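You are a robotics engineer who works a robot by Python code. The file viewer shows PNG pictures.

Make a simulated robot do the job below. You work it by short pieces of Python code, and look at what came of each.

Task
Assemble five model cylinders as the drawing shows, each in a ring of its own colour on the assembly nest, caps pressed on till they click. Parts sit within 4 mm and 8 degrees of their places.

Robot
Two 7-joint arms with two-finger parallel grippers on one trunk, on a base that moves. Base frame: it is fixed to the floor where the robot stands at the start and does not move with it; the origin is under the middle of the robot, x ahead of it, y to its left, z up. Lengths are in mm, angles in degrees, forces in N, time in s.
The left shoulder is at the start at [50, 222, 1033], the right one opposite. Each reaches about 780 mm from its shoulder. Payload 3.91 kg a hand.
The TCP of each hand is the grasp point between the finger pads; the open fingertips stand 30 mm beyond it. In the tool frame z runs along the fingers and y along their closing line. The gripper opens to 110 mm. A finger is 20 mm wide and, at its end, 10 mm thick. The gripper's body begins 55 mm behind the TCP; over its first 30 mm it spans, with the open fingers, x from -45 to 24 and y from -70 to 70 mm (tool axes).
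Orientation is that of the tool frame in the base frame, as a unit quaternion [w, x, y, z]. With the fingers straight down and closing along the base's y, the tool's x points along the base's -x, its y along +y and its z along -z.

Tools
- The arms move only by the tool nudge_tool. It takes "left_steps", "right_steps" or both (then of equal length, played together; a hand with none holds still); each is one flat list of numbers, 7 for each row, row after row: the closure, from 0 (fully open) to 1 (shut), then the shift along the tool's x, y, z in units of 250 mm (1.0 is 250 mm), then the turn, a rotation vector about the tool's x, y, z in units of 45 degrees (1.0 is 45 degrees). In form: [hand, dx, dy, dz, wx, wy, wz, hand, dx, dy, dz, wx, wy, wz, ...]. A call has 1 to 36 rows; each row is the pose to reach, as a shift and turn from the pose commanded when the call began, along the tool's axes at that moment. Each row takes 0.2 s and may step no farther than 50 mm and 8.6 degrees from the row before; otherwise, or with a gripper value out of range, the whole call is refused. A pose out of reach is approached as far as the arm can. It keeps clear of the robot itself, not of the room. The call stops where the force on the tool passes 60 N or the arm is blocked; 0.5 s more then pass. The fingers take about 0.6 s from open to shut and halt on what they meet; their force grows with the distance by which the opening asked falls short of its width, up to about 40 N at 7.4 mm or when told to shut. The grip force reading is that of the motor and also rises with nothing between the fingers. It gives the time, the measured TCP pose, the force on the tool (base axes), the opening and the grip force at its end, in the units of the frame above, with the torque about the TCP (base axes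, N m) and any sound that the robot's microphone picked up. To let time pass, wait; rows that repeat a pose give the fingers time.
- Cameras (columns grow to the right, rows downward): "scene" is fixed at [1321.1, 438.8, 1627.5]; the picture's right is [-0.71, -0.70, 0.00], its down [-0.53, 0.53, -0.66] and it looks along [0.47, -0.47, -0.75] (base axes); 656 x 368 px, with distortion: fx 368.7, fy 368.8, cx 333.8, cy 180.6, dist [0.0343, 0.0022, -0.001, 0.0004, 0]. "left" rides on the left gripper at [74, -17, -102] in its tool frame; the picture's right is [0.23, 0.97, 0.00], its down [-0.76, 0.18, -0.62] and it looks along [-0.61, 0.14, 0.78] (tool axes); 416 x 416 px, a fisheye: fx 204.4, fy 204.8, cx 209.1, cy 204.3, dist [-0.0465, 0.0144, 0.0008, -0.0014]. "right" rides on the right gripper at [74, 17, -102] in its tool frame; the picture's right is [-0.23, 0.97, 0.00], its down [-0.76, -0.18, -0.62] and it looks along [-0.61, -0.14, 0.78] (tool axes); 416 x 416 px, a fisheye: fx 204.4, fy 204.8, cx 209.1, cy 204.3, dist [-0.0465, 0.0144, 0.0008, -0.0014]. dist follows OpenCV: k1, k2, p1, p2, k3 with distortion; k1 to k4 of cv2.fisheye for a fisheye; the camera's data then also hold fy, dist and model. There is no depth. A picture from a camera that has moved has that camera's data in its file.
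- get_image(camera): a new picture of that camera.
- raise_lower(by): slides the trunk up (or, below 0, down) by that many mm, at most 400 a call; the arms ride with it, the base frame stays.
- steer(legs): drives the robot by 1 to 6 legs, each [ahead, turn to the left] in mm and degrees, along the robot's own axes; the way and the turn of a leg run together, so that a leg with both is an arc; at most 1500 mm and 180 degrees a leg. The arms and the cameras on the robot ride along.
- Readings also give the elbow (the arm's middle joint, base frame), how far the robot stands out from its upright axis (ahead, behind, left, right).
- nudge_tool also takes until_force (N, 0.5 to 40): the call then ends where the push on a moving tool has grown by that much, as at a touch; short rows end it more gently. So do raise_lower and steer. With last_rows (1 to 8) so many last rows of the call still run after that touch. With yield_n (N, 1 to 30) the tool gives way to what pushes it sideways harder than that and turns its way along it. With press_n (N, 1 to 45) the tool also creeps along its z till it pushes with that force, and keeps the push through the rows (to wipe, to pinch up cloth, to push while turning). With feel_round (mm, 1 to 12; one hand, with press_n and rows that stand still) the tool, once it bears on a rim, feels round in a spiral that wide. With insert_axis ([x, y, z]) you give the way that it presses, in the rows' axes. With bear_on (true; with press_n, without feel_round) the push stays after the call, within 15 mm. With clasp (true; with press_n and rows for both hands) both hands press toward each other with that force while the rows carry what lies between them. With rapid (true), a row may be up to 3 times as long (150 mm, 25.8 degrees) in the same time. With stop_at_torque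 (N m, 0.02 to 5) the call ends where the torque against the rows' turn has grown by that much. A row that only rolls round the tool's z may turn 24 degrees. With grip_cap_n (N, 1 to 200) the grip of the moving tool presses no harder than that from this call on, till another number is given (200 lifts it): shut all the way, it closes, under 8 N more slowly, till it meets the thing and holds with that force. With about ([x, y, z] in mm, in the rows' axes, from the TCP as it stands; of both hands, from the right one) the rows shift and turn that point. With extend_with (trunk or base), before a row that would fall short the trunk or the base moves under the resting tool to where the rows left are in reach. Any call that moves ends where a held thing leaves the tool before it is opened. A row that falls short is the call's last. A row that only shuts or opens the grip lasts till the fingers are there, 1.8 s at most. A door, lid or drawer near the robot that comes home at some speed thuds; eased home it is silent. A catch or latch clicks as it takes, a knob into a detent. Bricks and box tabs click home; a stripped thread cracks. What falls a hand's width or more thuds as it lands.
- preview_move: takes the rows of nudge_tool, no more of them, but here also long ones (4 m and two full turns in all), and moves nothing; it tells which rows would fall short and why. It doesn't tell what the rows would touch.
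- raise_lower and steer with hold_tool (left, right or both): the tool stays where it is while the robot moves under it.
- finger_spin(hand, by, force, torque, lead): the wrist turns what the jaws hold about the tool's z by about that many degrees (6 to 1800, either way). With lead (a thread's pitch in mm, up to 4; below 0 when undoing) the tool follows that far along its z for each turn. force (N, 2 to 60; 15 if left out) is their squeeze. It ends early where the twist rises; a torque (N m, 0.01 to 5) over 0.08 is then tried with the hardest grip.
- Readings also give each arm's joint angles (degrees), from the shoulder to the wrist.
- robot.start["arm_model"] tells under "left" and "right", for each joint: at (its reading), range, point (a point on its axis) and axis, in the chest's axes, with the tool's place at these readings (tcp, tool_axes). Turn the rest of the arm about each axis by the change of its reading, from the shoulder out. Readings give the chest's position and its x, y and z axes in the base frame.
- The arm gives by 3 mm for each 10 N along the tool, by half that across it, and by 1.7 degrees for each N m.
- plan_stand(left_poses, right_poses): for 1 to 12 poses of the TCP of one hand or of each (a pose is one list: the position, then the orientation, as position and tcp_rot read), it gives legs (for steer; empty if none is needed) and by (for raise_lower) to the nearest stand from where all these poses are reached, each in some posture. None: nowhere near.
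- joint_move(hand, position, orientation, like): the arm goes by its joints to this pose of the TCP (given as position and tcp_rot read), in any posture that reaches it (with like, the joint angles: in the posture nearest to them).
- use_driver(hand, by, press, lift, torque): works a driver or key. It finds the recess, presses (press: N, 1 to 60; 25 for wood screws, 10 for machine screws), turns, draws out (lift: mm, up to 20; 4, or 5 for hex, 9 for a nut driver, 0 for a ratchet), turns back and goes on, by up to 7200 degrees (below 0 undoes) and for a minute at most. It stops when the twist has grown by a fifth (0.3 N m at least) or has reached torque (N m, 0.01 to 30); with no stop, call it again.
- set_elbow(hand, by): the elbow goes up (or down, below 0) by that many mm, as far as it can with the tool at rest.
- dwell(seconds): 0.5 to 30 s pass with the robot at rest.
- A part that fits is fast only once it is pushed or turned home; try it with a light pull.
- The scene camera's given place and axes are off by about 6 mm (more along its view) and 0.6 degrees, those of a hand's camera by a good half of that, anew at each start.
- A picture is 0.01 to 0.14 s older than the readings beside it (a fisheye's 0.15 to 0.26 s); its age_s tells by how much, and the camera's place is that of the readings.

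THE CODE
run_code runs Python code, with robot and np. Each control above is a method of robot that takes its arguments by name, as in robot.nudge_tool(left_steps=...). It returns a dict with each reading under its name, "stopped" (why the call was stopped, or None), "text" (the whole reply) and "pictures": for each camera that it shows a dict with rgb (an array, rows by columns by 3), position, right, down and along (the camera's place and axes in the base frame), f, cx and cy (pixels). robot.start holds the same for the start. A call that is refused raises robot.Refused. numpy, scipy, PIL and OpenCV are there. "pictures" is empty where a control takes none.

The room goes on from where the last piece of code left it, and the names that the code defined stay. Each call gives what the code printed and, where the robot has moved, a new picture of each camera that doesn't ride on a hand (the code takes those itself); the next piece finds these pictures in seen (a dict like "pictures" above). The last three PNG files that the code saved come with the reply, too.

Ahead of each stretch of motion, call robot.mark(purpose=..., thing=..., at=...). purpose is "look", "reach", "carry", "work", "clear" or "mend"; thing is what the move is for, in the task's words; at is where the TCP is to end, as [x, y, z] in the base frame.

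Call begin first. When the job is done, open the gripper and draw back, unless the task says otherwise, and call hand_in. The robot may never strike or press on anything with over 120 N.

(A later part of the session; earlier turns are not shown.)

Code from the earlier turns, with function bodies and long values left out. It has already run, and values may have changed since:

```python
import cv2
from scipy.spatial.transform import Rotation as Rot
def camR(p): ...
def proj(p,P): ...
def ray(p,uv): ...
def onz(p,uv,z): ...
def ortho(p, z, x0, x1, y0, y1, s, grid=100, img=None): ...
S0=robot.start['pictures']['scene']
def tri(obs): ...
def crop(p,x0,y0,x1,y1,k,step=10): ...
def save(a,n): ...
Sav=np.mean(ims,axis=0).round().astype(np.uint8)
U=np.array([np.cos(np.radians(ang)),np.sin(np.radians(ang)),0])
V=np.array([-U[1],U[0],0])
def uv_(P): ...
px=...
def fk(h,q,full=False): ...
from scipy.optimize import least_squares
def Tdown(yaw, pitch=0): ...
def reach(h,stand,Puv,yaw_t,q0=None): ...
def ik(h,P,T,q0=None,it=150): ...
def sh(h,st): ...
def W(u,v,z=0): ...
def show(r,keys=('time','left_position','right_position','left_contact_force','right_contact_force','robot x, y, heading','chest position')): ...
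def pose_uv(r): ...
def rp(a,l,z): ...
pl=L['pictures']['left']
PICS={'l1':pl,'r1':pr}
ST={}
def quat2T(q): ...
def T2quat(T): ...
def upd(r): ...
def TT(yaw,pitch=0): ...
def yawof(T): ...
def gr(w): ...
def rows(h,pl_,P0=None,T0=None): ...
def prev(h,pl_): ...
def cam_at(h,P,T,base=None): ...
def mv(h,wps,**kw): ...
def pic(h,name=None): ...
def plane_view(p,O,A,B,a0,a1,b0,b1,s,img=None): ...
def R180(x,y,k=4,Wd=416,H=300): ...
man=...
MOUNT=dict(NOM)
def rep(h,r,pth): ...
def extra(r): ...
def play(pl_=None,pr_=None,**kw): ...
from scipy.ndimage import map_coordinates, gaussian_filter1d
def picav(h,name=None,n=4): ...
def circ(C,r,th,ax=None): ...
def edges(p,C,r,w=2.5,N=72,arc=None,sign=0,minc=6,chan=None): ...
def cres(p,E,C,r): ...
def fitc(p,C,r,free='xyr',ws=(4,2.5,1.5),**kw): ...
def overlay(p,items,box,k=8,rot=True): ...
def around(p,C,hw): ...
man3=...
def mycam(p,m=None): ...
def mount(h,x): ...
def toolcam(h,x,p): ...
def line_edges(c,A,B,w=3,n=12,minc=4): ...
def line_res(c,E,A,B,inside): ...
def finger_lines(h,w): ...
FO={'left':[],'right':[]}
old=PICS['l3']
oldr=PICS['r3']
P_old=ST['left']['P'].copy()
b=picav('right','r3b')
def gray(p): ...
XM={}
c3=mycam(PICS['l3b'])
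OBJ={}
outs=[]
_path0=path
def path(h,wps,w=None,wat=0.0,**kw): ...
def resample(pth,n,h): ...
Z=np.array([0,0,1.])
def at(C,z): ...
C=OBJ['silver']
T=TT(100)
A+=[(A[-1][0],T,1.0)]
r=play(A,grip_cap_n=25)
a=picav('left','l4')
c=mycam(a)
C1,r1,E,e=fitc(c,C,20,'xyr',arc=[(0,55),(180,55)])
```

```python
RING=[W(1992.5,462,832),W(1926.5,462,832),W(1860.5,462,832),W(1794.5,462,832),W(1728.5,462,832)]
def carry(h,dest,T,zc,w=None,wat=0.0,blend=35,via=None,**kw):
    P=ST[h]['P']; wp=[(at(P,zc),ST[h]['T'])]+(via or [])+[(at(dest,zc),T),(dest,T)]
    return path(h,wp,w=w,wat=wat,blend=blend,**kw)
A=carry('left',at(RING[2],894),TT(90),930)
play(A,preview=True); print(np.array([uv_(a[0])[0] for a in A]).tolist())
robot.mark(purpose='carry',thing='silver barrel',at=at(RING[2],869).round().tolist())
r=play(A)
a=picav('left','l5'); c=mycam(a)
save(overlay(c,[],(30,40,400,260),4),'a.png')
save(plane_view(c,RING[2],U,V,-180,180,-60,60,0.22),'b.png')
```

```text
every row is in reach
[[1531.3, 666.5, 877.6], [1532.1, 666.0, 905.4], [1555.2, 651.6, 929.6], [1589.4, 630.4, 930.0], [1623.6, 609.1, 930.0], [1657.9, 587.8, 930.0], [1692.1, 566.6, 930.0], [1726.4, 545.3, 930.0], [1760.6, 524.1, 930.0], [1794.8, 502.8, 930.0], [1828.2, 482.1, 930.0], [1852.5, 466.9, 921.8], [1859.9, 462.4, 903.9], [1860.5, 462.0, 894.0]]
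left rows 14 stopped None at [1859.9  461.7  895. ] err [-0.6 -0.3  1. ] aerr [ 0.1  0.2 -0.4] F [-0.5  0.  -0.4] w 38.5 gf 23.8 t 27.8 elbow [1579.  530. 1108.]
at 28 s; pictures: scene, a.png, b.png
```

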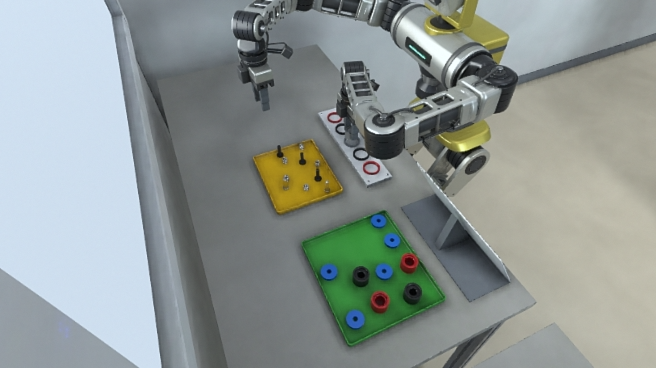

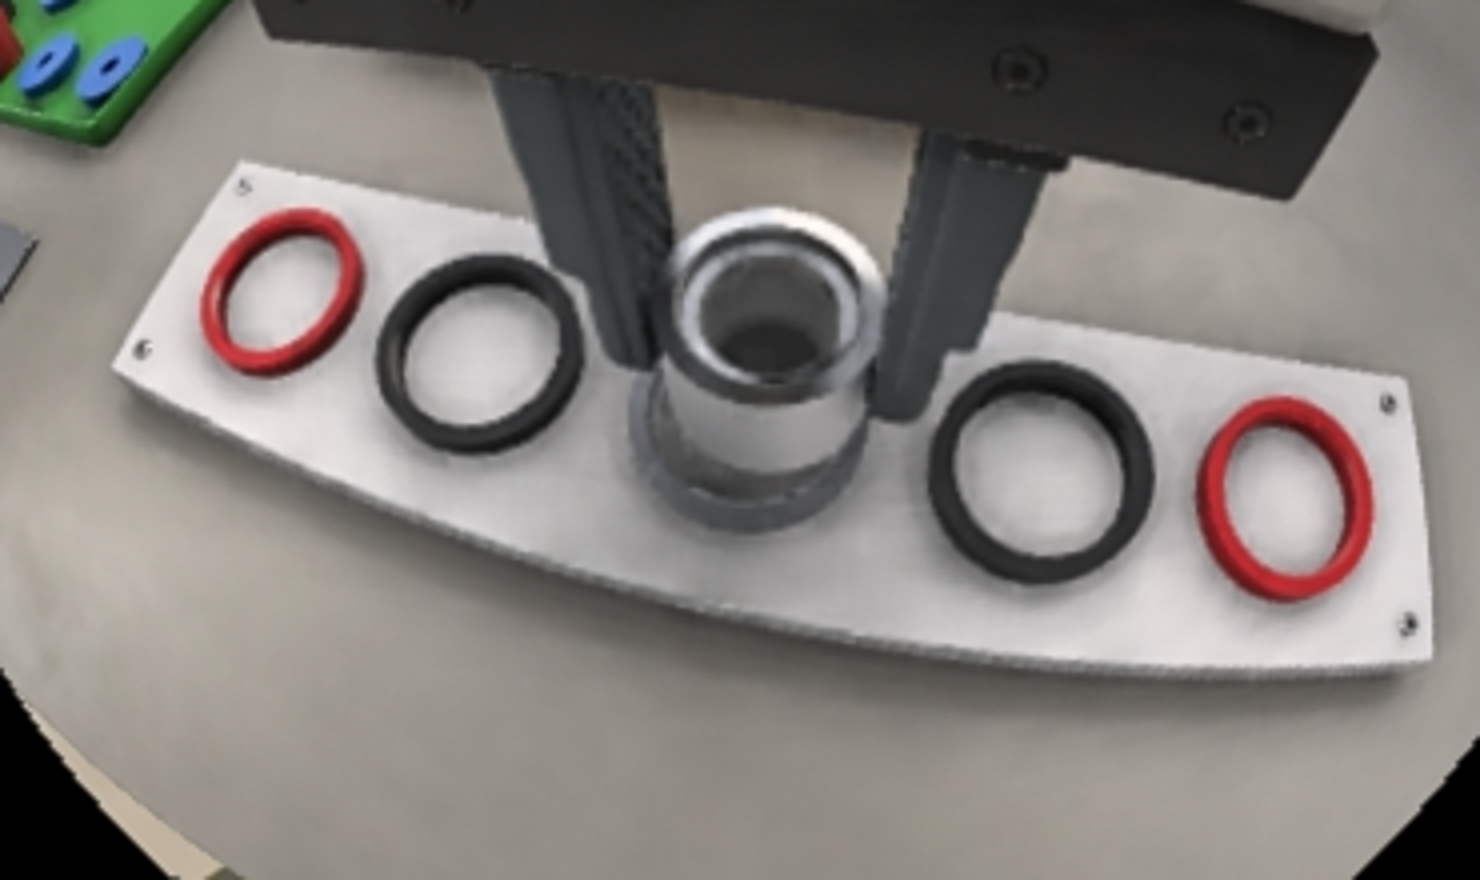

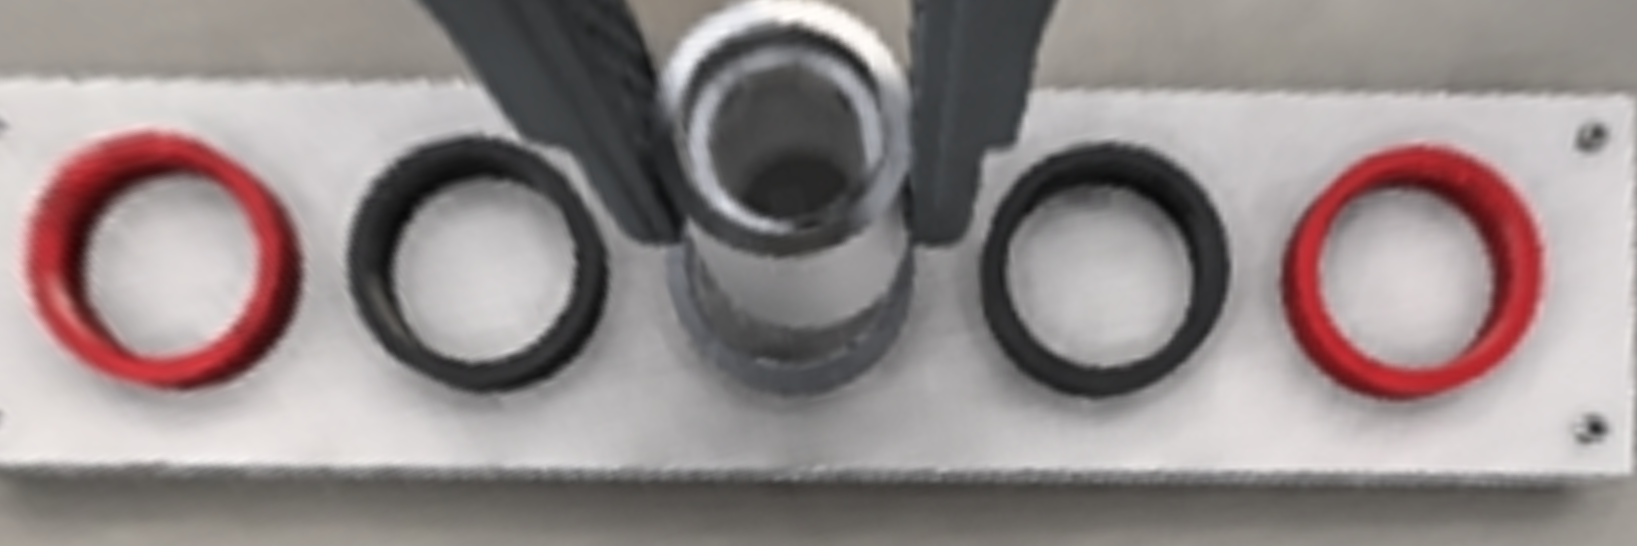

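```python
def ringfit(c,C,par=(26.5,22,23.5,8),free=False,ws=(5,2.5,1.5),arcs=None):
    C=np.array(C,float); par=np.array(par,float)   # C: centre of the ring's foot
    def parts(C,par): Ro,Ri,Rt,h=par; return [(C+h*Z,Ro,(0,70),1),(C,Ro,(180,70),1),(C,Ri,(0,65),-1),(C+h*Z,Rt,(180,65),-1)]
    for w in ws:
        Es=[edges(c,cc,rr,w=w,arc=a,chan=np.array([0,.7,.7])*sg,minc=3) if arcs is None or i in arcs else np.zeros((0,2)) for i,(cc,rr,a,sg) in enumerate(parts(C,par))]
        def un(x): return C+np.r_[x[:2],0],(par+x[2:] if free else par)
        def f(x): return np.concatenate([cres(c,E,cc,rr) for E,(cc,rr,a,sg) in zip(Es,parts(*un(x))) if len(E)])
        s=least_squares(f,np.zeros(6 if free else 2),loss='cauchy',f_scale=0.4); e=f(s.x); C,par=un(s.x)
    return C,par,np.vstack(Es),float(np.median(np.abs(e)))
c5=mycam(PICS['l5']); items=[]
for i,px_ in ((4,163),(3,477),(1,1104),(0,1413)):
    C=onz(c5,proj(c5,RING[2]+U*(px_*0.22-180)),838)[0]-4*Z
    C,par,E,e=ringfit(c5,C,free=True); print(i,uv_(C),par,e); items.append(E)
save(overlay(c5,items,(30,80,400,250),4),'a.png')
```

```text
4 [[1721.9  461.8  834. ]] [26.39 20.54 21.81  5.97] 0.09287295328831346
3 [[1789.  461.  834.]] [26.05 20.67 21.35  6.37] 0.09458531836434053
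1 [[1921.3  459.7  834. ]] [25.74 20.57 21.03  6.6 ] 0.09637941915086529
0 [[1987.   459.2  834. ]] [25.84 20.19 21.02  5.94] 0.06545327468927964
at 28 s; pictures: a.png
```

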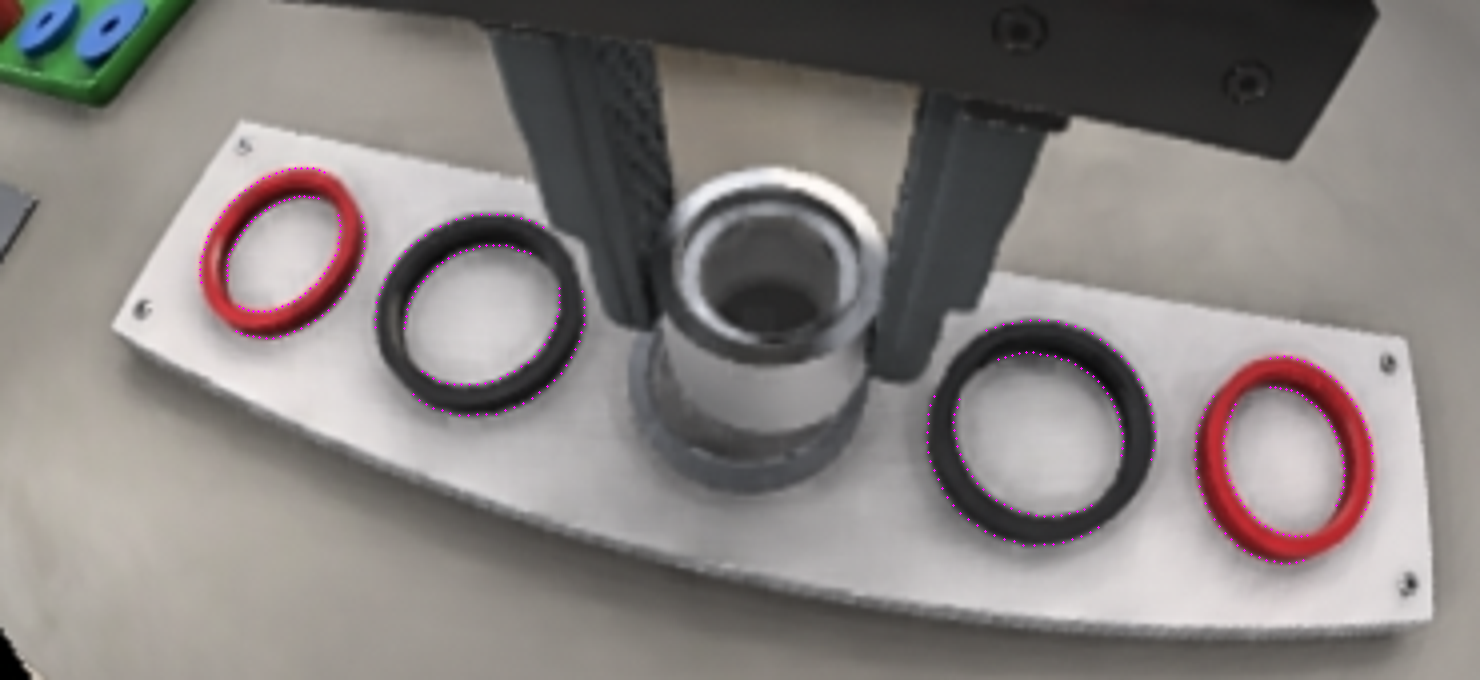

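```python
PICS['scene']=dict(S0,rgb=Sav)
def posed(p,xm,d):
    if 'hand' in p:
        h=p['hand']; m,Rm=mount(h,xm[h]); T=Rot.from_rotvec(np.radians(d[3:])).as_matrix()@p['T']
        c=dict(p); c['position']=p['P']+d[:3]+T@m; c['right'],c['down'],c['along']=Rm@T.T
    else:
        c=dict(p); c['position']=p['position']+d[:3]; c['right'],c['down'],c['along']=camR(p)@Rot.from_rotvec(np.radians(d[3:])).as_matrix().T
    return c
# point observations: projected centres from local fits
OB=[]
def addring(k,i,C,ws=(4,2.5,1.5),par=(26,20.6,21.2,6.3)):
    c=posed(PICS[k],XM,np.zeros(6)); C,par,E,e=ringfit(c,C,par=par,ws=ws); OB.append((k,'ring%d'%i,proj(c,C+3*Z)[0],0.15)); return C,E,e
def addtop(k,name,C,r=20,**kw):
    c=posed(PICS[k],XM,np.zeros(6)); C,r,E,e=fitc(c,C,r,'xyr',**kw); OB.append((k,name,proj(c,C)[0],0.15)); return C,E,e,r
RG=[W(1987,459.2,834),W(1921.3,459.7,834),W(1855,460.4,834),W(1789,461,834),W(1722,461.8,834)]
for i in (0,1,3,4): addring('l5',i,RG[i])
cs=PICS['scene']; cr2=posed(PICS['r2'],XM,np.zeros(6))
for i,a in enumerate([(857,812),(741,833),(628,851),(518,859),(419,861)]):
    print(i,addring('r2',i,onz(cr2,R180(*a),837)[0]-3*Z,ws=(2,1.5))[2],addring('scene',i,onz(cs,px['ring'][i][0],837)[0]-3*Z,ws=(2,1.5))[2])
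for k in man3:
    z=833 if k.startswith('cap') else 852
    addtop('l3b',k,OBJ[k])
    for kk,(pp,a) in zip(('scene','l2','r2'),man[k]):
        if kk=='r2' and not k.startswith('cap'): continue
        if kk=='l2' and k in('cap0','cap1'): continue
        c=posed(PICS[kk],XM,np.zeros(6)); o=addtop(kk,k,onz(c,a,z)[0],ws=(2,1.5),**({} if kk!='r2' else dict(arc=(0,100))))
        if kk=='r2': OB[-1]=(kk,k,np.array(a),0.4)
c4=posed(PICS['l4'],XM,np.zeros(6))
for k in ('cap1','cap2','blackB','redF','redB','blackF'):
    q_=proj(c4,OBJ[k])[0]
    if q_[1]<215 and q_[1]>15: o=addtop('l4',k,OBJ[k]); print('l4',k,uv_(o[0]),len(o[1]),o[2:])
for k in ('cap0','cap1'):
    print(k,proj(c5,OBJ[k]))
    o=addtop('l5',k,OBJ[k]); print('l5',k,uv_(o[0]),len(o[1]),o[2:])
SIG={'scene':(5,0.5),'l2':(4,0.25),'r2':(4,0.25)}
def BA(OB,verbose=True,usef=True):
    pk=sorted({o[0] for o in OB}); names=sorted({o[1] for o in OB if not o[1].startswith('ring')})
    def un(x):
        xm={'left':x[:7],'right':x[7:14]}; zc,zb=x[14:16]; u0,v0,z0,pit,an=x[16:21]; i=21
        X={'ring%d'%j:W(u0+(2-j)*pit*np.cos(np.radians(an)),v0+(2-j)*pit*np.sin(np.radians(an)),z0+3) for j in range(5)}
        for n in names: X[n]=W(x[i],x[i+1],zc if n.startswith('cap') else zb); i+=2
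        D={k:x[i+6*j:i+6*j+6] for j,k in enumerate(pk)}
        return xm,X,D
    def f(x):
        xm,X,D=un(x); cams={k:posed(PICS[k],xm,D[k]) for k in pk}; r=[]
        for k in pk:
            oo=[o for o in OB if o[0]==k]
            r.append(((proj(cams[k],[X[o[1]] for o in oo])-np.array([o[2] for o in oo]))/np.array([o[3] for o in oo])[:,None]).ravel())
            sp,sa=SIG.get(k,(0.45,0.13)); r+=[D[k][:3]/sp,D[k][3:]/sa]
        for h in xm:
            r+=[xm[h][:3]/2,xm[h][3:6]/0.3,[(xm[h][6]+0.5)/0.5]]
            if usef:
                tc=toolcam(h,xm[h],FO[h][0][0]); r.append([np.median(line_res(tc,E,A,B,ins)-xm[h][6])/0.3 for p,E,A,B,ins in FO[h]])
        return np.concatenate(r)
    x0=np.r_[XM['left'],XM['right'],833,852,1855,460.4,834,66,-0.5,np.concatenate([uv_(OBJ[n])[0][:2] for n in names]),np.zeros(6*len(pk))]
    s=least_squares(f,x0,loss='soft_l1',x_scale='jac',diff_step=None); xm,X,D=un(s.x); sd=np.sqrt(np.diag(np.linalg.inv(s.jac.T@s.jac)))
    if verbose:
        print('cost',s.cost,len(s.fun)-len(x0)); print('left',xm['left'],sd[:7]); print('right',xm['right'],sd[7:14]); print('zc,zb,u0,v0,z0,pitch,ang',s.x[14:21],sd[14:21])
        for k in pk:
            c=posed(PICS[k],xm,D[k]); print(k,D[k],'res',np.sqrt(np.mean([np.sum((proj(c,X[o[1]])[0]-o[2])**2) for o in OB if o[0]==k])).round(2))
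    return xm,X,D
xm,X,D=BA(OB)
```

```text
0 0.2313441973610087 0.15207093911111239
1 0.19161050548557274 0.14622710606705197
2 0.23721330170605348 0.223522221486367
3 0.18314248038842407 0.17561762091696304
4 0.133386933942843 0.15741735284759167
l4 cap1 [[1477.4  534.2  833. ]] 72 (0.11404122200516739, np.float64(20.34533939431154))
l4 cap2 [[1409.2  597.5  833. ]] 72 (0.15556725954990774, np.float64(20.37360310579762))
l4 redF [[1402.1  535.2  852. ]] 32 (0.2631943385100186, np.float64(17.971774370389586))
l4 blackF [[1330.   568.3  852. ]] 35 (0.11760584624222417, np.float64(20.45474336474256))
cap0 [[371.37 240.68]]
l5 cap0 [[1535.4  540.6  833. ]] 72 (0.18132344042109136, np.float64(20.842108782801247))
cap1 [[387.6 242. ]]
l5 cap1 [[1466.   540.3  833. ]] 66 (0.24531117880921854, np.float64(20.612117066223202))
cost 33.915368985793776 113
left [-0.56  0.9  -2.09 -0.23 -0.05 -0.06 -0.65] [0.45 0.35 0.68 0.12 0.17 0.09 0.19]
right [ 0.3   0.21 -0.24 -0.1   0.09 -0.22 -0.93] [0.63 0.57 0.69 0.18 0.26 0.14 0.22]
zc,zb,u0,v0,z0,pitch,ang [ 835.75  853.99 1855.51  460.59  833.71   66.1    -0.38] [1.   0.96 0.48 0.52 0.95 0.19 0.11]
l2 [-2.29 -8.   -2.28 -0.01 -0.01 -0.02] res 0.08
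l3b [0.21 0.17 0.07 0.12 0.02 0.03] res 0.07
l4 [ 0.   -0.17  0.18 -0.06  0.03 -0.02] res 0.76
l5 [-0.11  0.08 -0.31 -0.05 -0.2   0.04] res 0.12
r2 [-3.35 -9.34  0.52 -0.    0.15  0.13] res 0.24
scene [-5.71  3.07  8.08  0.07 -0.44 -0.42] res 0.13
at 28 s; pictures: none, as the robot has not moved
```

```python
OB=[o for o in OB if not (o[0]=='l4' and o[1] in('redF','blackF'))]
XM,X,D=BA(OB,verbose=False)
for h in XM: MOUNT[h]=mount(h,XM[h])
OBJ.update({k:v for k,v in X.items() if not k.startswith('ring')}); RG=[X['ring%d'%i]-3*Z for i in range(5)]
print({k:uv_(v)[0].tolist() for k,v in X.items()})
def inhand(p,ztool,r=20,free='xyr',arc=[(0,55),(180,55)],xy=(0,0),**kw):
    c=mycam(p); C=p['P']+p['T']@np.array([xy[0],xy[1],ztool]); C1,r1,E,e=fitc(c,C,r,free,arc=arc,**kw)
    return p['T'].T@(C1-p['P']),r1,E,e
print('in hand',inhand(PICS['l4'],10.5)[::3],inhand(PICS['l4'],10.5)[1],inhand(PICS['l5'],10.5)[::3],inhand(PICS['l5'],10.5)[1])
c=posed(PICS['l5'],XM,D['l5']); Cr,par,E,e=ringfit(c,RG[2],par=(26,20.6,21.2,6.3),ws=(2,1.5),arcs=[1]); print('ring2 direct',uv_(Cr),e)
```

```text
{'ring0': [1987.7, 459.7, 836.8], 'ring1': [1921.6, 460.2, 836.8], 'ring2': [1855.5, 460.6, 836.8], 'ring3': [1789.5, 461.1, 836.8], 'ring4': [1723.4, 461.5, 836.8], 'blackB': [1421.4, 655.4, 854.1], 'blackF': [1335.3, 569.3, 854.1], 'cap0': [1546.0, 536.9, 835.9], 'cap1': [1479.3, 535.6, 835.9], 'cap2': [1412.6, 597.4, 835.9], 'cap3': [1467.5, 717.2, 835.9], 'cap4': [1340.2, 712.0, 835.9], 'redB': [1348.6, 646.3, 854.1], 'redF': [1403.2, 534.8, 854.1], 'silver': [1531.5, 665.6, 854.1]}
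in hand (array([ 0.77, -0.03, 10.5 ]), 0.1927648365356995) 19.82551549212678 (array([ 0.69, -0.24, 10.5 ]), 0.1534118855322131) 19.768606721959777
ring2 direct [[1855.5  460.5  833.8]] 0.07307542842656606
at 28 s; pictures: none, as the robot has not moved
```

```python
hold=np.array([0.7,-0.1,0])
T=ST['left']['T']; tgt=RG[2]-D['l5'][:3]-T@hold
A=path('left',[(at(tgt,888),T),(at(tgt,872.5),T)],vmax=5,blend=3,acc=50)
print([uv_(a[0])[0].tolist() for a in A])
robot.mark(purpose='carry',thing='silver barrel',at=at(tgt,874).round().tolist())
r=play(A,until_force=4)
a=picav('left','l6'); c=mycam(a); print(inhand(a,10.5)[:2])
save(overlay(c,[(RG[2],26),(RG[2]+6.3*Z,26)],(120,80,320,250),7),'a.png')
```

```text
[[1857.4, 461.4, 891.0], [1855.7, 461.3, 886.7], [1855.6, 461.3, 881.9], [1855.6, 461.3, 877.2], [1855.6, 461.3, 872.5]]
left rows 5 stopped stopped in row 5 (left hand): the force on the tool changed by as much as was asked; the commanded pose now lies on the row's line, as far along as the tool got at [1855.9  461.   878.6] err [ 0.3 -0.3  6.1] aerr [ 0.1 -0.1  0.2] F [-0.5  0.5 -0.5] w 38.5 gf 23.8 t 29.3 elbow [1578.  529. 1101.]
["stopped in row 5 (left hand): the force on the tool changed by as much as was asked; the commanded pose now lies on the row's line, as far along as the tool got"]
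(array([ 0.69, -0.21, 10.5 ]), np.float64(19.766368022234285))
at 29 s; pictures: scene, a.png
```

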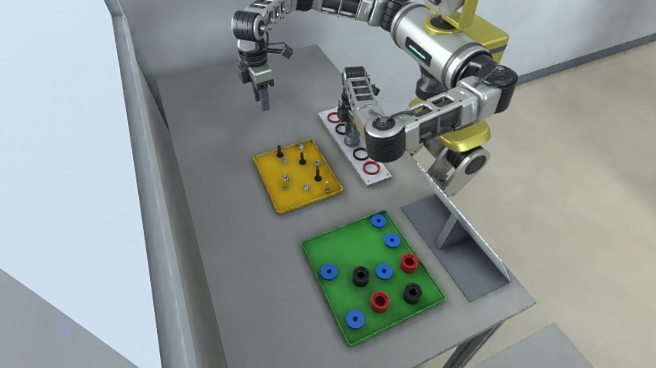

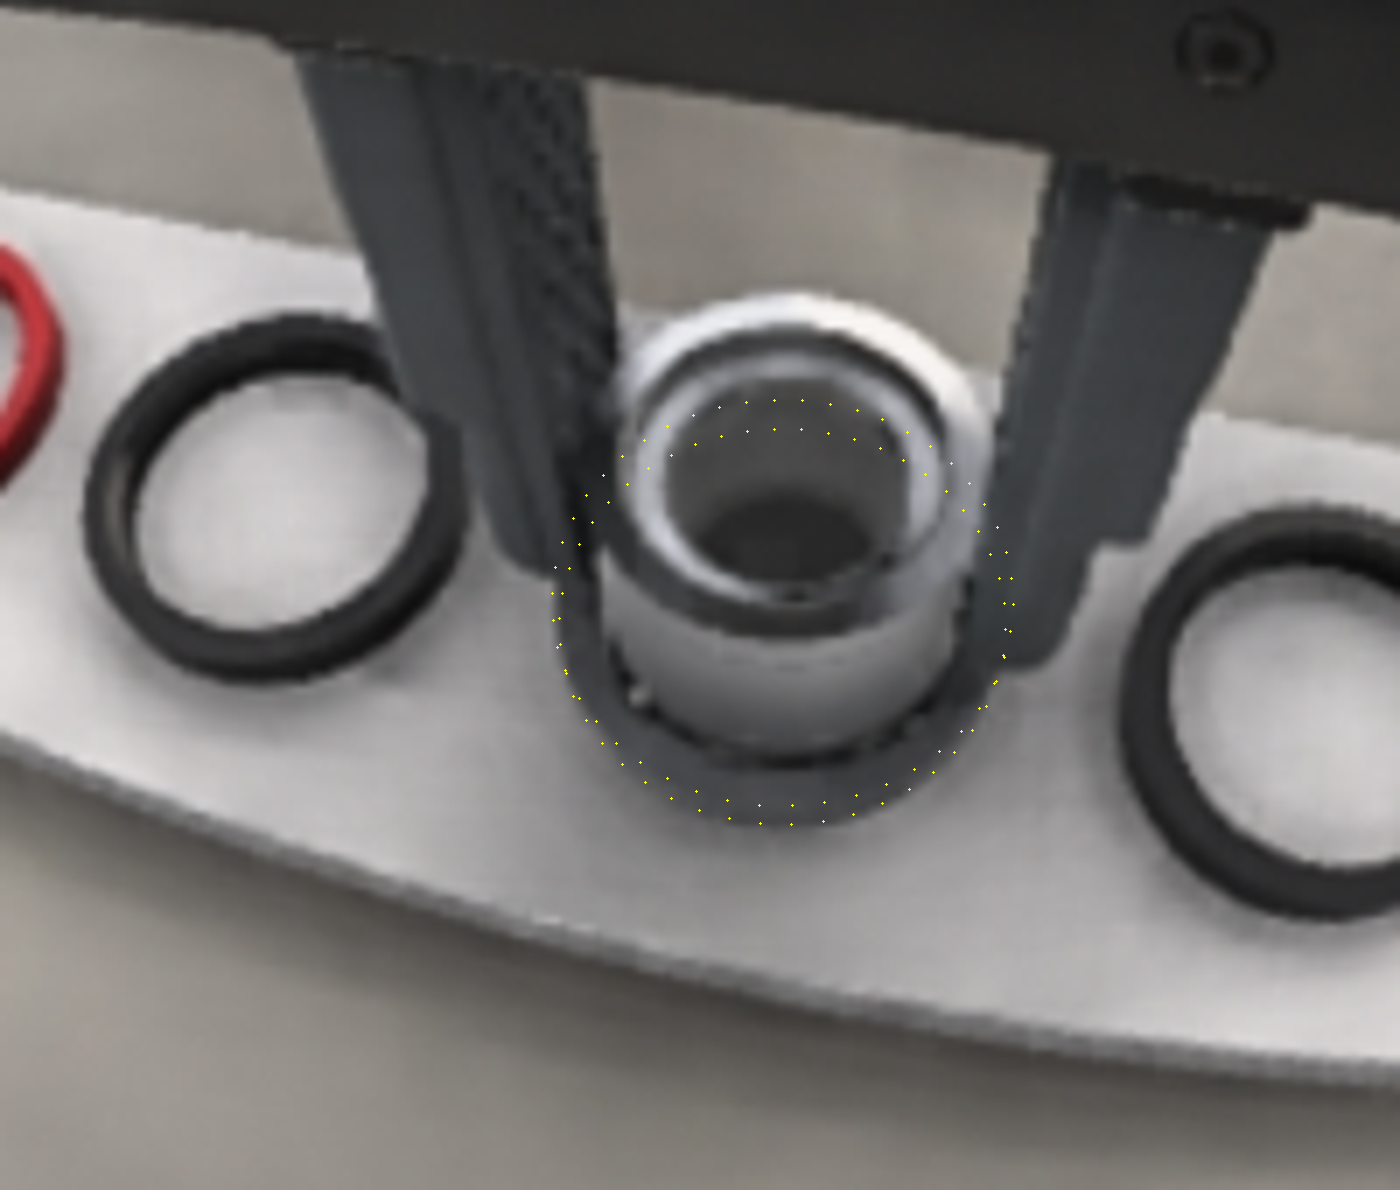

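```python
print(r['text'])
c3=posed(PICS['l3b'],XM,D['l3b'])
def fitz(c,C,r,z0,ws=(4,2),**kw):
    z=z0
    for w in ws:
        E=edges(c,at(C,z),r,w=w,**kw); s=least_squares(lambda x:cres(c,E,at(C,x[0]),r),[z],loss='cauchy',f_scale=0.3); z=s.x[0]
    return z,len(E),float(np.median(np.abs(s.fun))),E
for k in ('silver','blackB','redF','redB','blackF'): print(k,fitz(c3,OBJ[k],20,824,arc=(180,60),minc=2)[:3])
for k in ('cap1','cap2','cap4'): print(k,fitz(c3,OBJ[k],20,828,arc=(180,50),minc=2,ws=(2,1.5))[:3])
c6=mycam(PICS['l6'])
for i in (0,1,3,4):
    C,par,E,e=ringfit(c6,RG[i],par=(26,20.6,21.2,6.3),ws=(2,1.5)); print(i,uv_(C-RG[i]),e); OB.append(('l6','ring%d'%i,proj(c6,C+3*Z)[0],0.15))
xm,X,D=BA(OB)
a=PICS['l5']; c5=mycam(a); Cb=a['P']+a['T']@np.array([0.7,-0.1,40.5])
save(np.hstack([overlay(c5,[(Cb,20)],(165,105,255,215),9),overlay(c6,[(PICS['l6']['P']+PICS['l6']['T']@np.array([0.7,-0.1,40.5]),20)],(165,105,255,215),9)]),'a.png')
```

```text
time: 29.3
left_position: [1898.5, -229.3, 878.6]
left_tcp_rot: [0.0, -0.566, 0.824, 0.002]
left_contact_force: [-0.3, 0.6, -0.5]
left_torque: [0.0, -0.02, 0.0]
left_grip_width: 38.5
left_finger_force: 23.8
left_joint angles: [84.6, 6.4, -97.6, 113.5, -98.3, 84.7, -72.5]
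left_elbow: [1662.6, -66.8, 1101.2]
right_position: [2041.8, -14.7, 1052.0]
right_tcp_rot: [0.002, -0.604, 0.797, -0.001]
right_contact_force: [-0.3, -0.3, -0.5]
right_torque: [-0.01, 0.02, -0.02]
right_grip_width: 39.9
right_finger_force: 0.0
right_joint angles: [106.4, 19.6, -95.8, 68.4, -75.8, 95.5, -136.4]
right_elbow: [2155.4, -276.3, 1208.4]
left joints allow a turn about the tool's z of: [100.0, -250.0]
trunk travel left (down, up): [-372.0, 110.0]
robot x, y, heading: [1761.1, -475.8, 69.6]
stands out: [578.0, 293.0, 296.0, 369.0]
chest position: [1760.0, -473.9, 1129.9]
chest axes: [[0.3533, 0.9355, -0.0001], [-0.9355, 0.3533, 0.0], [0.0, 0.0001, 1.0]]
stopped in row 5 (left hand): the force on the tool changed by as much as was asked; the commanded pose now lies on the row's line, as far along as the tool got
silver (np.float64(826.0464255339419), 25, 0.12771632452990636)
numpy/_core/fromnumeric.py:3860: RuntimeWarning: Mean of empty slice.
  return _methods._mean(a, axis=axis, dtype=dtype,
numpy/_core/_methods.py:144: RuntimeWarning: invalid value encountered in scalar divide
  ret = ret.dtype.type(ret / rcount)
blackB (np.float64(1648.0), 0, nan)
redF (np.float64(1648.0), 0, nan)
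redB (np.float64(1648.0), 0, nan)
blackF (np.float64(1648.0), 0, nan)
cap1 (np.float64(828.8367791687253), 20, 0.0880782299354036)
cap2 (np.float64(828.3983672835255), 21, 0.11661168869024245)
cap4 (np.float64(828.0717717986859), 21, 0.11756650842756897)
0 [[-2.1 -1.1  0. ]] 0.37193526751275785
1 [[-0.5 -0.9  0. ]] 0.4041776381213666
3 [[ 0.9 -1.   0. ]] 0.2524761671733948
4 [[ 1.4 -1.2  0. ]] 0.1396227436823907
cost 28.76789328974875 117
left [-0.32  1.13 -2.09 -0.14 -0.15 -0.03 -0.68] [0.44 0.31 0.73 0.1  0.17 0.09 0.21]
right [ 0.38  0.17 -0.2  -0.11  0.05 -0.23 -0.93] [0.61 0.58 0.69 0.18 0.26 0.14 0.22]
zc,zb,u0,v0,z0,pitch,ang [ 835.02  853.37 1855.59  460.54  832.82   66.11   -0.36] [1.04 1.   0.36 0.43 1.05 0.18 0.1 ]
l2 [-3.13 -8.38 -2.08  0.   -0.01  0.  ] res 0.07
l3b [ 0.3   0.16 -0.01  0.06  0.05  0.03] res 0.07
l4 [-0.03 -0.14  0.04 -0.02  0.    0.01] res 0.01
l5 [-0.03 -0.04 -1.26 -0.03 -0.11  0.08] res 0.12
l6 [-0.1   0.09  0.76 -0.03 -0.1  -0.04] res 0.2
r2 [-3.26 -9.86 -0.35  0.03  0.15  0.13] res 0.22
scene [-4.96  3.57 11.32  0.16 -0.31 -0.44] res 0.11
at 29 s; pictures: a.png
```

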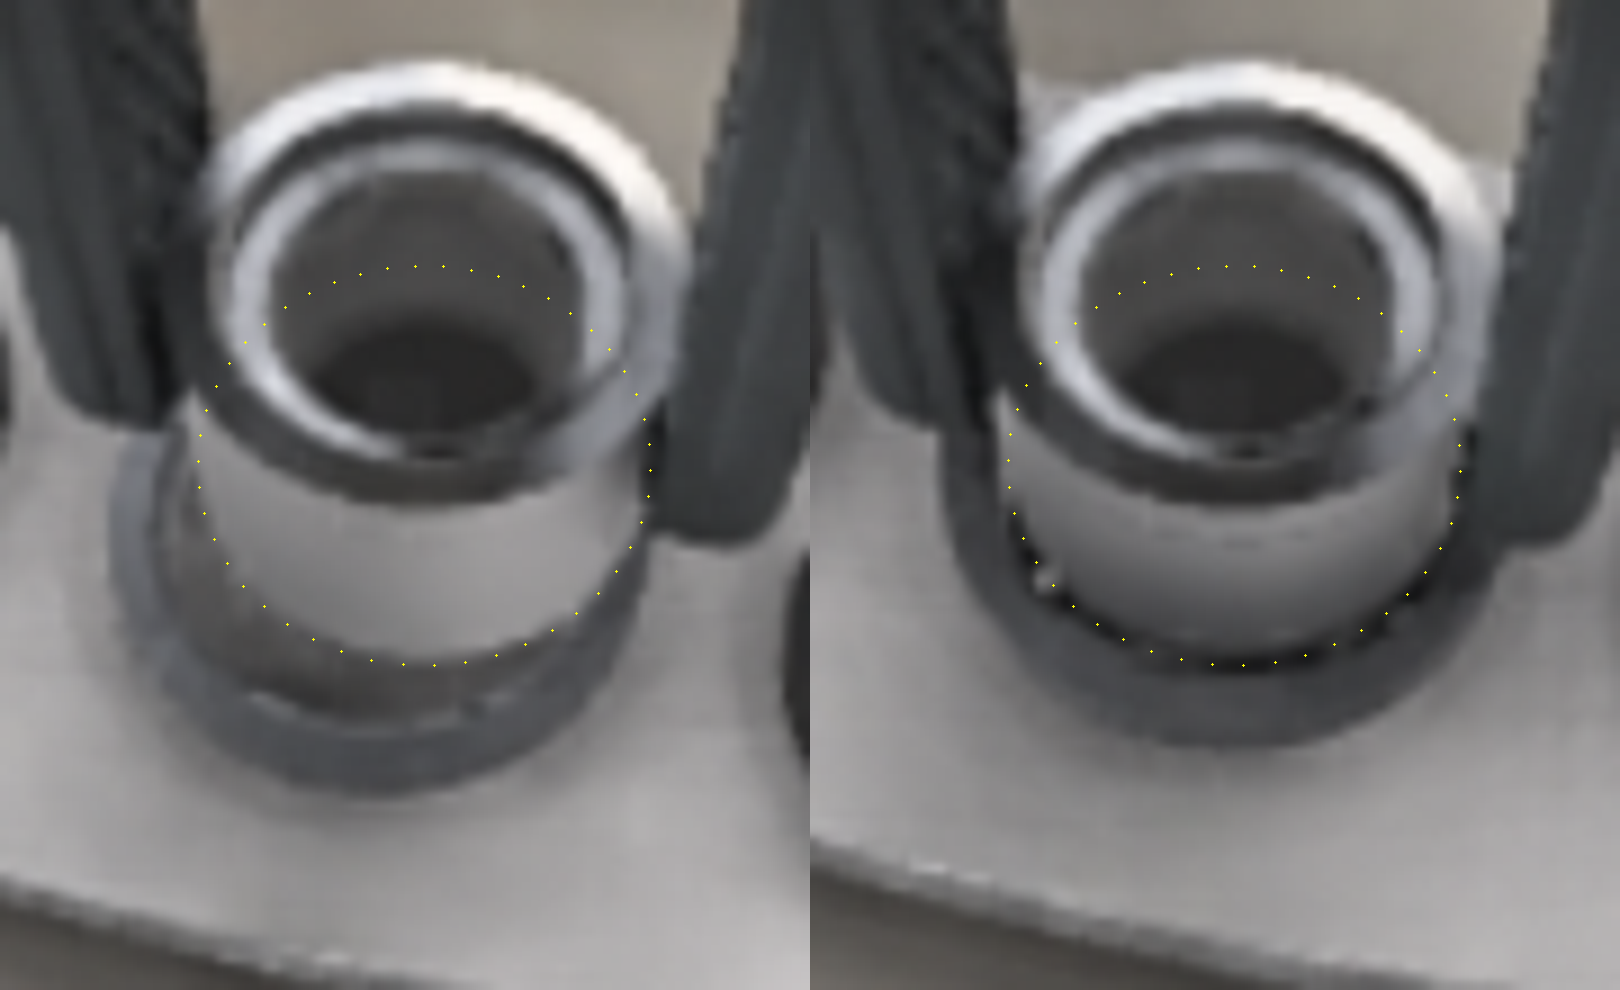

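```python
def line(h,P1,step,T=None,g=None):
    P0=ST[h]['P']; n=max(1,int(np.ceil(np.linalg.norm(P1-P0)/step))); T=ST[h]['T'] if T is None else T
    return [(P0+(P1-P0)*(i+1)/n,T,ST[h]['g'] if g is None else g) for i in range(n)]
A=line('left',at(ST['left']['P'],871.5),1.8)
r=play(A,until_force=6)
a=picav('left','l7'); c=mycam(a); print(inhand(a,10.5)[:2])
for i in (0,1,3,4):
    C,par,E,e=ringfit(c,RG[i],par=(26,20.6,21.2,6.3),ws=(2,1.5)); print(i,uv_(C-RG[i]),e)
save(overlay(c,[(RG[2],26),(RG[2]+6.3*Z,26)],(120,80,320,250),7),'a.png')
```

```text
left rows 4 stopped stopped in row 4 (left hand): the force on the tool changed by as much as was asked; the commanded pose now lies on the row's line, as far along as the tool got at [1855.9  460.6  875.4] err [ 0.  -0.4  3.9] aerr [-0.1  0.1 -0.2] F [-0.4 -0.6  1.1] w 38.5 gf 23.8 t 30.9 elbow [1578.  526. 1097.]
["stopped in row 4 (left hand): the force on the tool changed by as much as was asked; the commanded pose now lies on the row's line, as far along as the tool got"]
(array([ 0.71, -0.28, 10.5 ]), np.float64(19.777139917449965))
0 [[-0.8 -1.   0. ]] 0.21603274516507004
1 [[-0.1 -0.7  0. ]] 0.19733339745863915
3 [[ 0.1 -0.4  0. ]] 0.13007378115493873
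4 [[-0.3 -0.3  0. ]] 0.15060753859384432
at 31 s; pictures: scene, a.png
```

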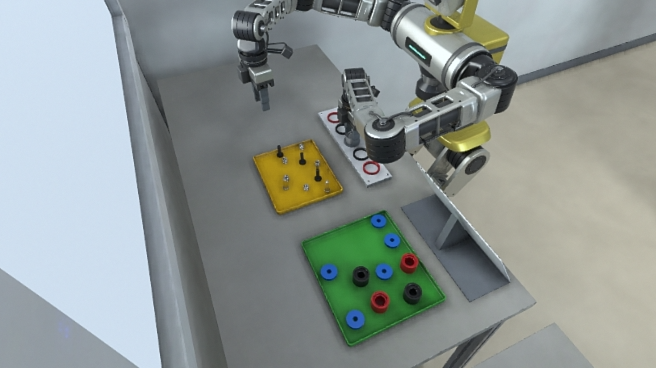

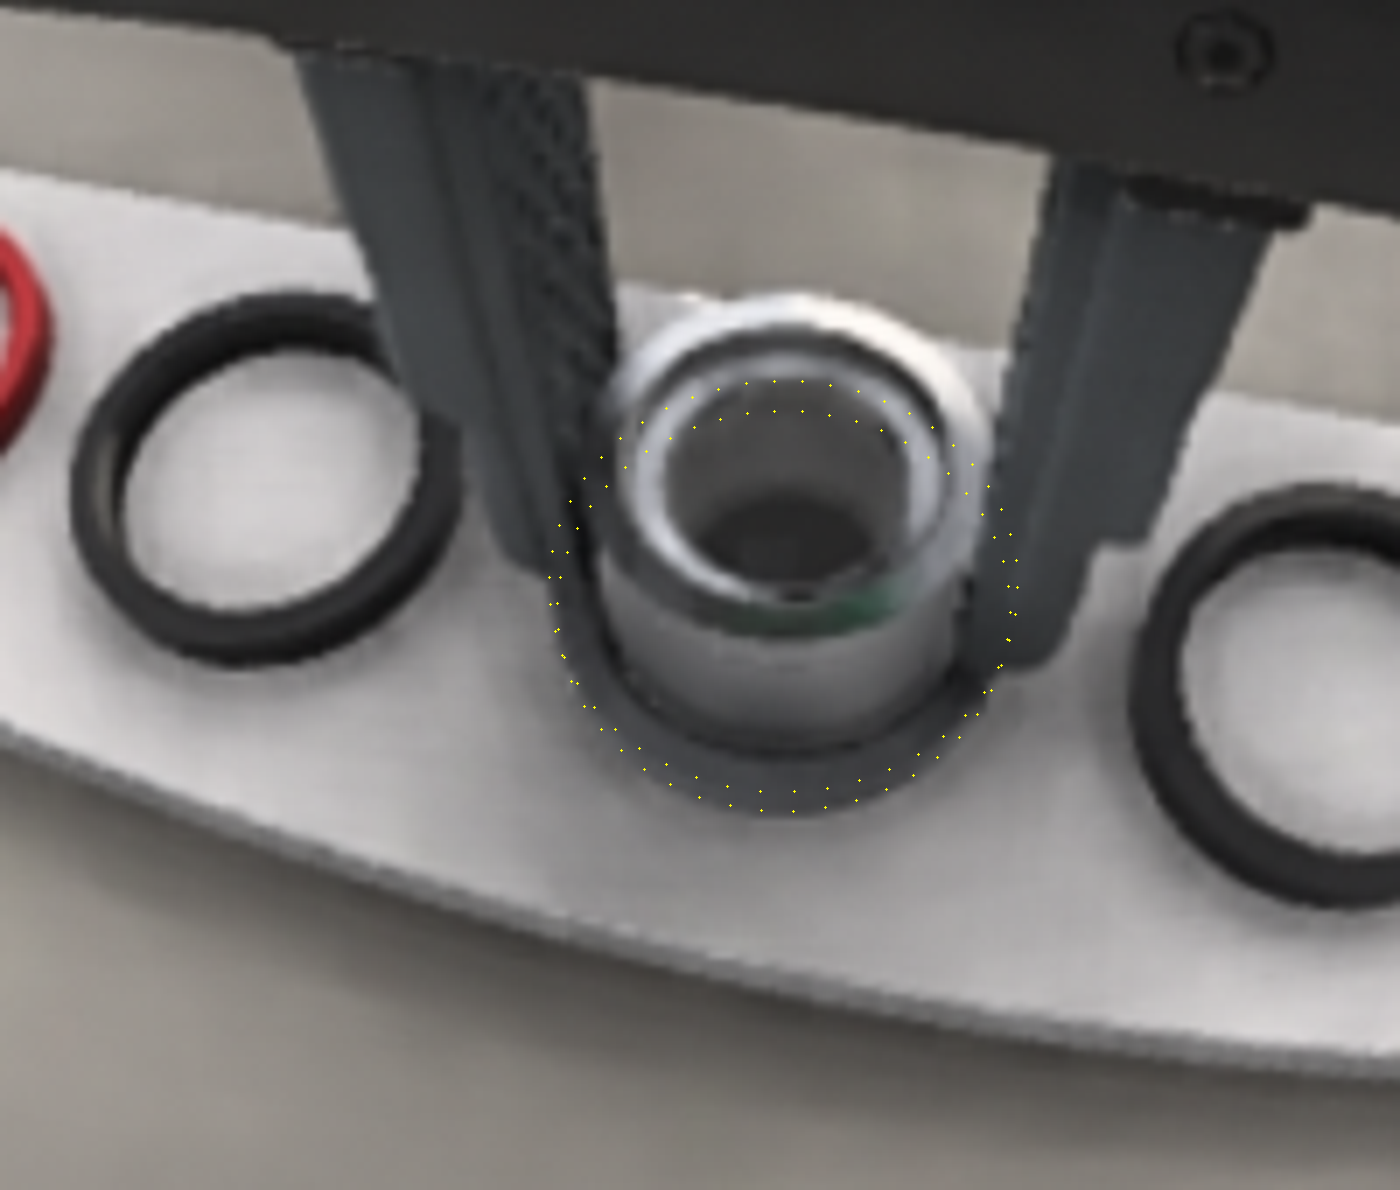

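```python
tc=toolcam('left',XM['left'],pl)
for a in [(28,320),(58,252),(346,286),(362,338),(107,385),(305,385)]:
    d=ray(tc,a)[0]; print(a,(tc['position']+d*(26-tc['position'][0])/d[0]).round())
ZSEAT=875.4
def draw_dist(Pw):
    q=uv_(Pw); A_=np.array([338,820.]);B_=np.array([440,996.]); t=np.clip((q[:,1:]-A_)@(B_-A_)/np.sum((B_-A_)**2),0,1)
    d=np.linalg.norm(q[:,1:]-(A_+t[:,None]*(B_-A_)),axis=1); du=np.maximum(0,np.maximum(1268-q[:,0],q[:,0]-1572)); d1=np.hypot(d,du)
    d2=np.linalg.norm(np.maximum(0,np.maximum(np.array([1408,338,820])-q,q-np.array([1436,452,960]))),axis=1)
    return np.minimum(d1,d2)
HS=[((80,-17,-108),32),((60,-12,-130),18)]+[((x,y,z),8) for x in(-42,22) for y in(-72,72) for z in(-58,-90,-120)]+[((0,0,-150),48),((0,0,-190),55)]
def clearance(pth):
    o=[]
    for p,t,g in pth:
        o.append(min(draw_dist(p+np.array([s[0] for s in HS])@t.T)-np.array([s[1] for s in HS])))
    return np.round(o)
def release(h,w,rise,thing):
    P,T=ST[h]['P'],ST[h]['T']; ST[h]['g']=gr(w)
    A=[(P,T,gr(w))]+path(h,[(P+rise*Z,T)],vmax=20)
    robot.mark(purpose='clear',thing=thing,at=(P+rise*Z).round().tolist())
    return play(A,None) if h=='left' else play(None,A)
release('left',56,26,'silver barrel')
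a=picav('left','l8'); c=mycam(a); C1,r1,E,e=fitc(c,at(RG[2],864.5),20,'xyr'); print('placed',uv_(C1),r1,e)
def fetch(h,C,zg,T,zc,w=None,via=None,zv=None,first=20):
    P=ST[h]['P']; d=at(C,0)-at(P,0); d/=np.linalg.norm(d)
    wp=[(at(P+d*first,zc),None)]+(via or [])+[(at(C,zc),T),(at(C,zg),T)]
    wp=[(p_,ST[h]['T'] if t_ is None else t_) for p_,t_ in wp]
    return path(h,wp,w=w,wat=0.25,blend=[30]*(len(wp)-2)+[28])
A=fetch('left',OBJ['blackB'],864.5,TT(110),930); print(clearance(A)); print([uv_(a[0])[0].tolist() for a in A]); play(A,preview=True)
```

```text
(28, 320) [  26.  -50. -100.]
(58, 252) [ 26. -50. -77.]
(346, 286) [ 26.  49. -77.]
(362, 338) [  26.   48. -100.]
(107, 385) [  26.  -26. -108.]
(305, 385) [  26.   20. -109.]
left rows 4 stopped None at [1856.2  460.9  901.4] err [0.2 0.3 0. ] aerr [-0.  -0.2  0.2] F [-0.9 -0.1  0.2] w 56.5 gf 0.0 t 32.3 elbow [1578.  527. 1110.]
placed [[1855.5  460.8  864.5]] 20.10526542644346 0.20708300282771458
[197. 177. 144. 112.  87.  72.  75.  66.  59.  68.  84. 101. 115. 112. 107. 106.]
[[1849.0, 464.1, 911.8], [1828.1, 473.4, 927.0], [1792.6, 489.3, 930.0], [1755.9, 505.8, 930.0], [1719.2, 522.2, 930.0], [1682.5, 538.6, 930.0], [1645.8, 555.0, 930.0], [1609.1, 571.4, 930.0], [1572.4, 587.9, 930.0], [1535.7, 604.3, 930.0], [1499.0, 620.7, 930.0], [1462.3, 637.1, 930.0], [1428.1, 652.4, 923.2], [1421.4, 655.4, 894.6], [1421.4, 655.4, 874.4], [1421.4, 655.4, 864.5]]
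every row is in reach
at 32 s; pictures: scene
```

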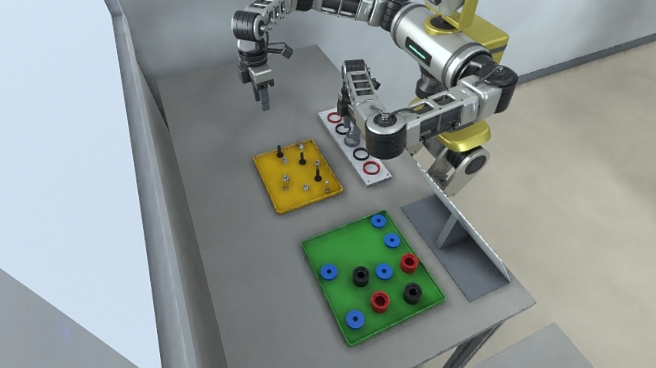

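```python
def path(h,wps,w=None,wat=0.0,vmax=42,wmax=7.5,blend=(35,35),acc=14,endv=4,alat=16):
    P=[ST[h]['P']]; Ts=[ST[h]['T']]
    for a in wps: P.append(np.array(a[0],float)); Ts.append(Ts[-1] if a[1] is None else a[1])
    k=vmax/np.radians(wmax); X=np.array([np.r_[p,k*Rot.from_matrix(t@Ts[0].T).as_rotvec()] for p,t in zip(P,Ts)])
    def ln(a,b): return max(np.linalg.norm((a-b)[:3]),np.linalg.norm((a-b)[3:]),1e-6)
    bl=blend if isinstance(blend,list) else [blend if isinstance(blend,tuple) else (blend,blend)]*len(X)
    D=[X[0]]
    for i in range(1,len(X)-1):
        la,lb=ln(X[i],X[i-1]),ln(X[i+1],X[i])
        a=X[i]+(X[i-1]-X[i])*min(bl[i-1][0]/la,1 if i==1 else 0.5); b=X[i]+(X[i+1]-X[i])*min(bl[i-1][1]/lb,1 if i==len(X)-2 else 0.5)
        for t in np.linspace(0,1,40): D.append((1-t)**2*a+2*t*(1-t)*X[i]+t*t*b)
    D.append(X[-1]); D=np.array(D); s=np.r_[0,np.cumsum([ln(D[i],D[i+1]) for i in range(len(D)-1)])]; Lt=s[-1]
    N=max(20,int(Lt/2)); ss=np.linspace(0,Lt,N); ds=ss[1]; Q=np.array([np.interp(ss,s,D[:,j]) for j in range(3)]).T
    kap=np.linalg.norm(np.gradient(np.gradient(gaussian_filter1d(Q,2,axis=0,mode='nearest'),ds,axis=0),ds,axis=0),axis=1); kap[:6]=0; kap[-6:]=0
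    vv=np.minimum(vmax,np.sqrt(alat/np.maximum(kap,1e-6))); vv[0]=min(6,vmax); vv[-1]=min(endv,vmax)
    for i in range(1,N): vv[i]=min(vv[i],np.sqrt(vv[i-1]**2+2*acc*ds))
    for i in range(N-2,-1,-1): vv[i]=min(vv[i],np.sqrt(vv[i+1]**2+2*acc*0.7*ds))
    tt=np.r_[0,np.cumsum(ds/(0.5*(vv[1:]+vv[:-1])))]; n=max(1,int(np.ceil(tt[-1])))
    sr=np.interp(np.linspace(0,tt[-1],n+1)[1:],tt,ss); Y=np.array([np.interp(sr,s,D[:,j]) for j in range(6)]).T
    i0=min(int(wat*n),n-1)
    return [(y[:3],Rot.from_rotvec(y[3:]/k).as_matrix()@Ts[0],gr(w) if (w is not None and i>=i0) else ST[h]['g']) for i,y in enumerate(Y)]
def fetch(h,C,zg,T,zc,w=None,via=None,first=30,drop=32,wat=0.25):
    P=ST[h]['P']; nx=via[0][0] if via else C; d=at(nx,0)-at(P,0); d/=np.linalg.norm(d)
    wp=[(at(P+d*first,zc),None)]+(via or [])+[(at(C,zc),T),(at(C,zg),T)]
    return path(h,wp,w=w,wat=wat,blend=[(50,70)]+[(70,70)]*len(via or [])+[(80,drop)])
def carry(h,dest,T,zc,via=None,rise=35,drop=30,**kw):
    P=ST[h]['P']; wp=[(at(P,zc),None)]+(via or [])+[(at(dest,zc),T),(dest,T)]
    return path(h,wp,blend=[(rise,70)]+[(70,70)]*len(via or [])+[(80,drop)],**kw)
def P2(A): print([uv_(a[0])[0].round().astype(int).tolist() for a in A])
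A=fetch('left',OBJ['blackB'],864.5,TT(110),932); print(clearance(A)); P2(A)
A+=[(A[-1][0],A[-1][1],1.0)]
robot.mark(purpose='reach',thing='black barrel',at=A[-1][0].round().tolist())
r=play(A)
a=picav('left','l9'); c=mycam(a); o=inhand(a,10.5,minc=3); print(o[:2],o[3])
save(overlay(c,[o[2]],(120,80,320,250),7),'a.png')
```

```text
[196. 177. 146. 114.  88.  72.  74.  68.  60.  68.  84. 100. 110. 115. 110. 107. 106.]
[[1848, 465, 909], [1828, 474, 921], [1795, 488, 930], [1758, 505, 932], [1722, 521, 932], [1685, 538, 932], [1648, 554, 932], [1611, 570, 932], [1575, 587, 932], [1538, 603, 932], [1501, 620, 932], [1466, 636, 930], [1439, 648, 924], [1424, 654, 911], [1421, 655, 890], [1421, 655, 873], [1421, 655, 864]]
left rows 18 stopped None at [1423.6  654.6  862.8] err [ 2.1 -0.8 -1.7] aerr [-0.2  0.   0. ] F [ 0.6  0.1 -0.2] w 39.2 gf 23.0 t 37.2 elbow [1336.  386. 1108.]
(array([-1.84,  0.07, 10.49]), np.float64(19.967336419221617)) 0.16129263603332594
at 37 s; pictures: scene, a.png
```

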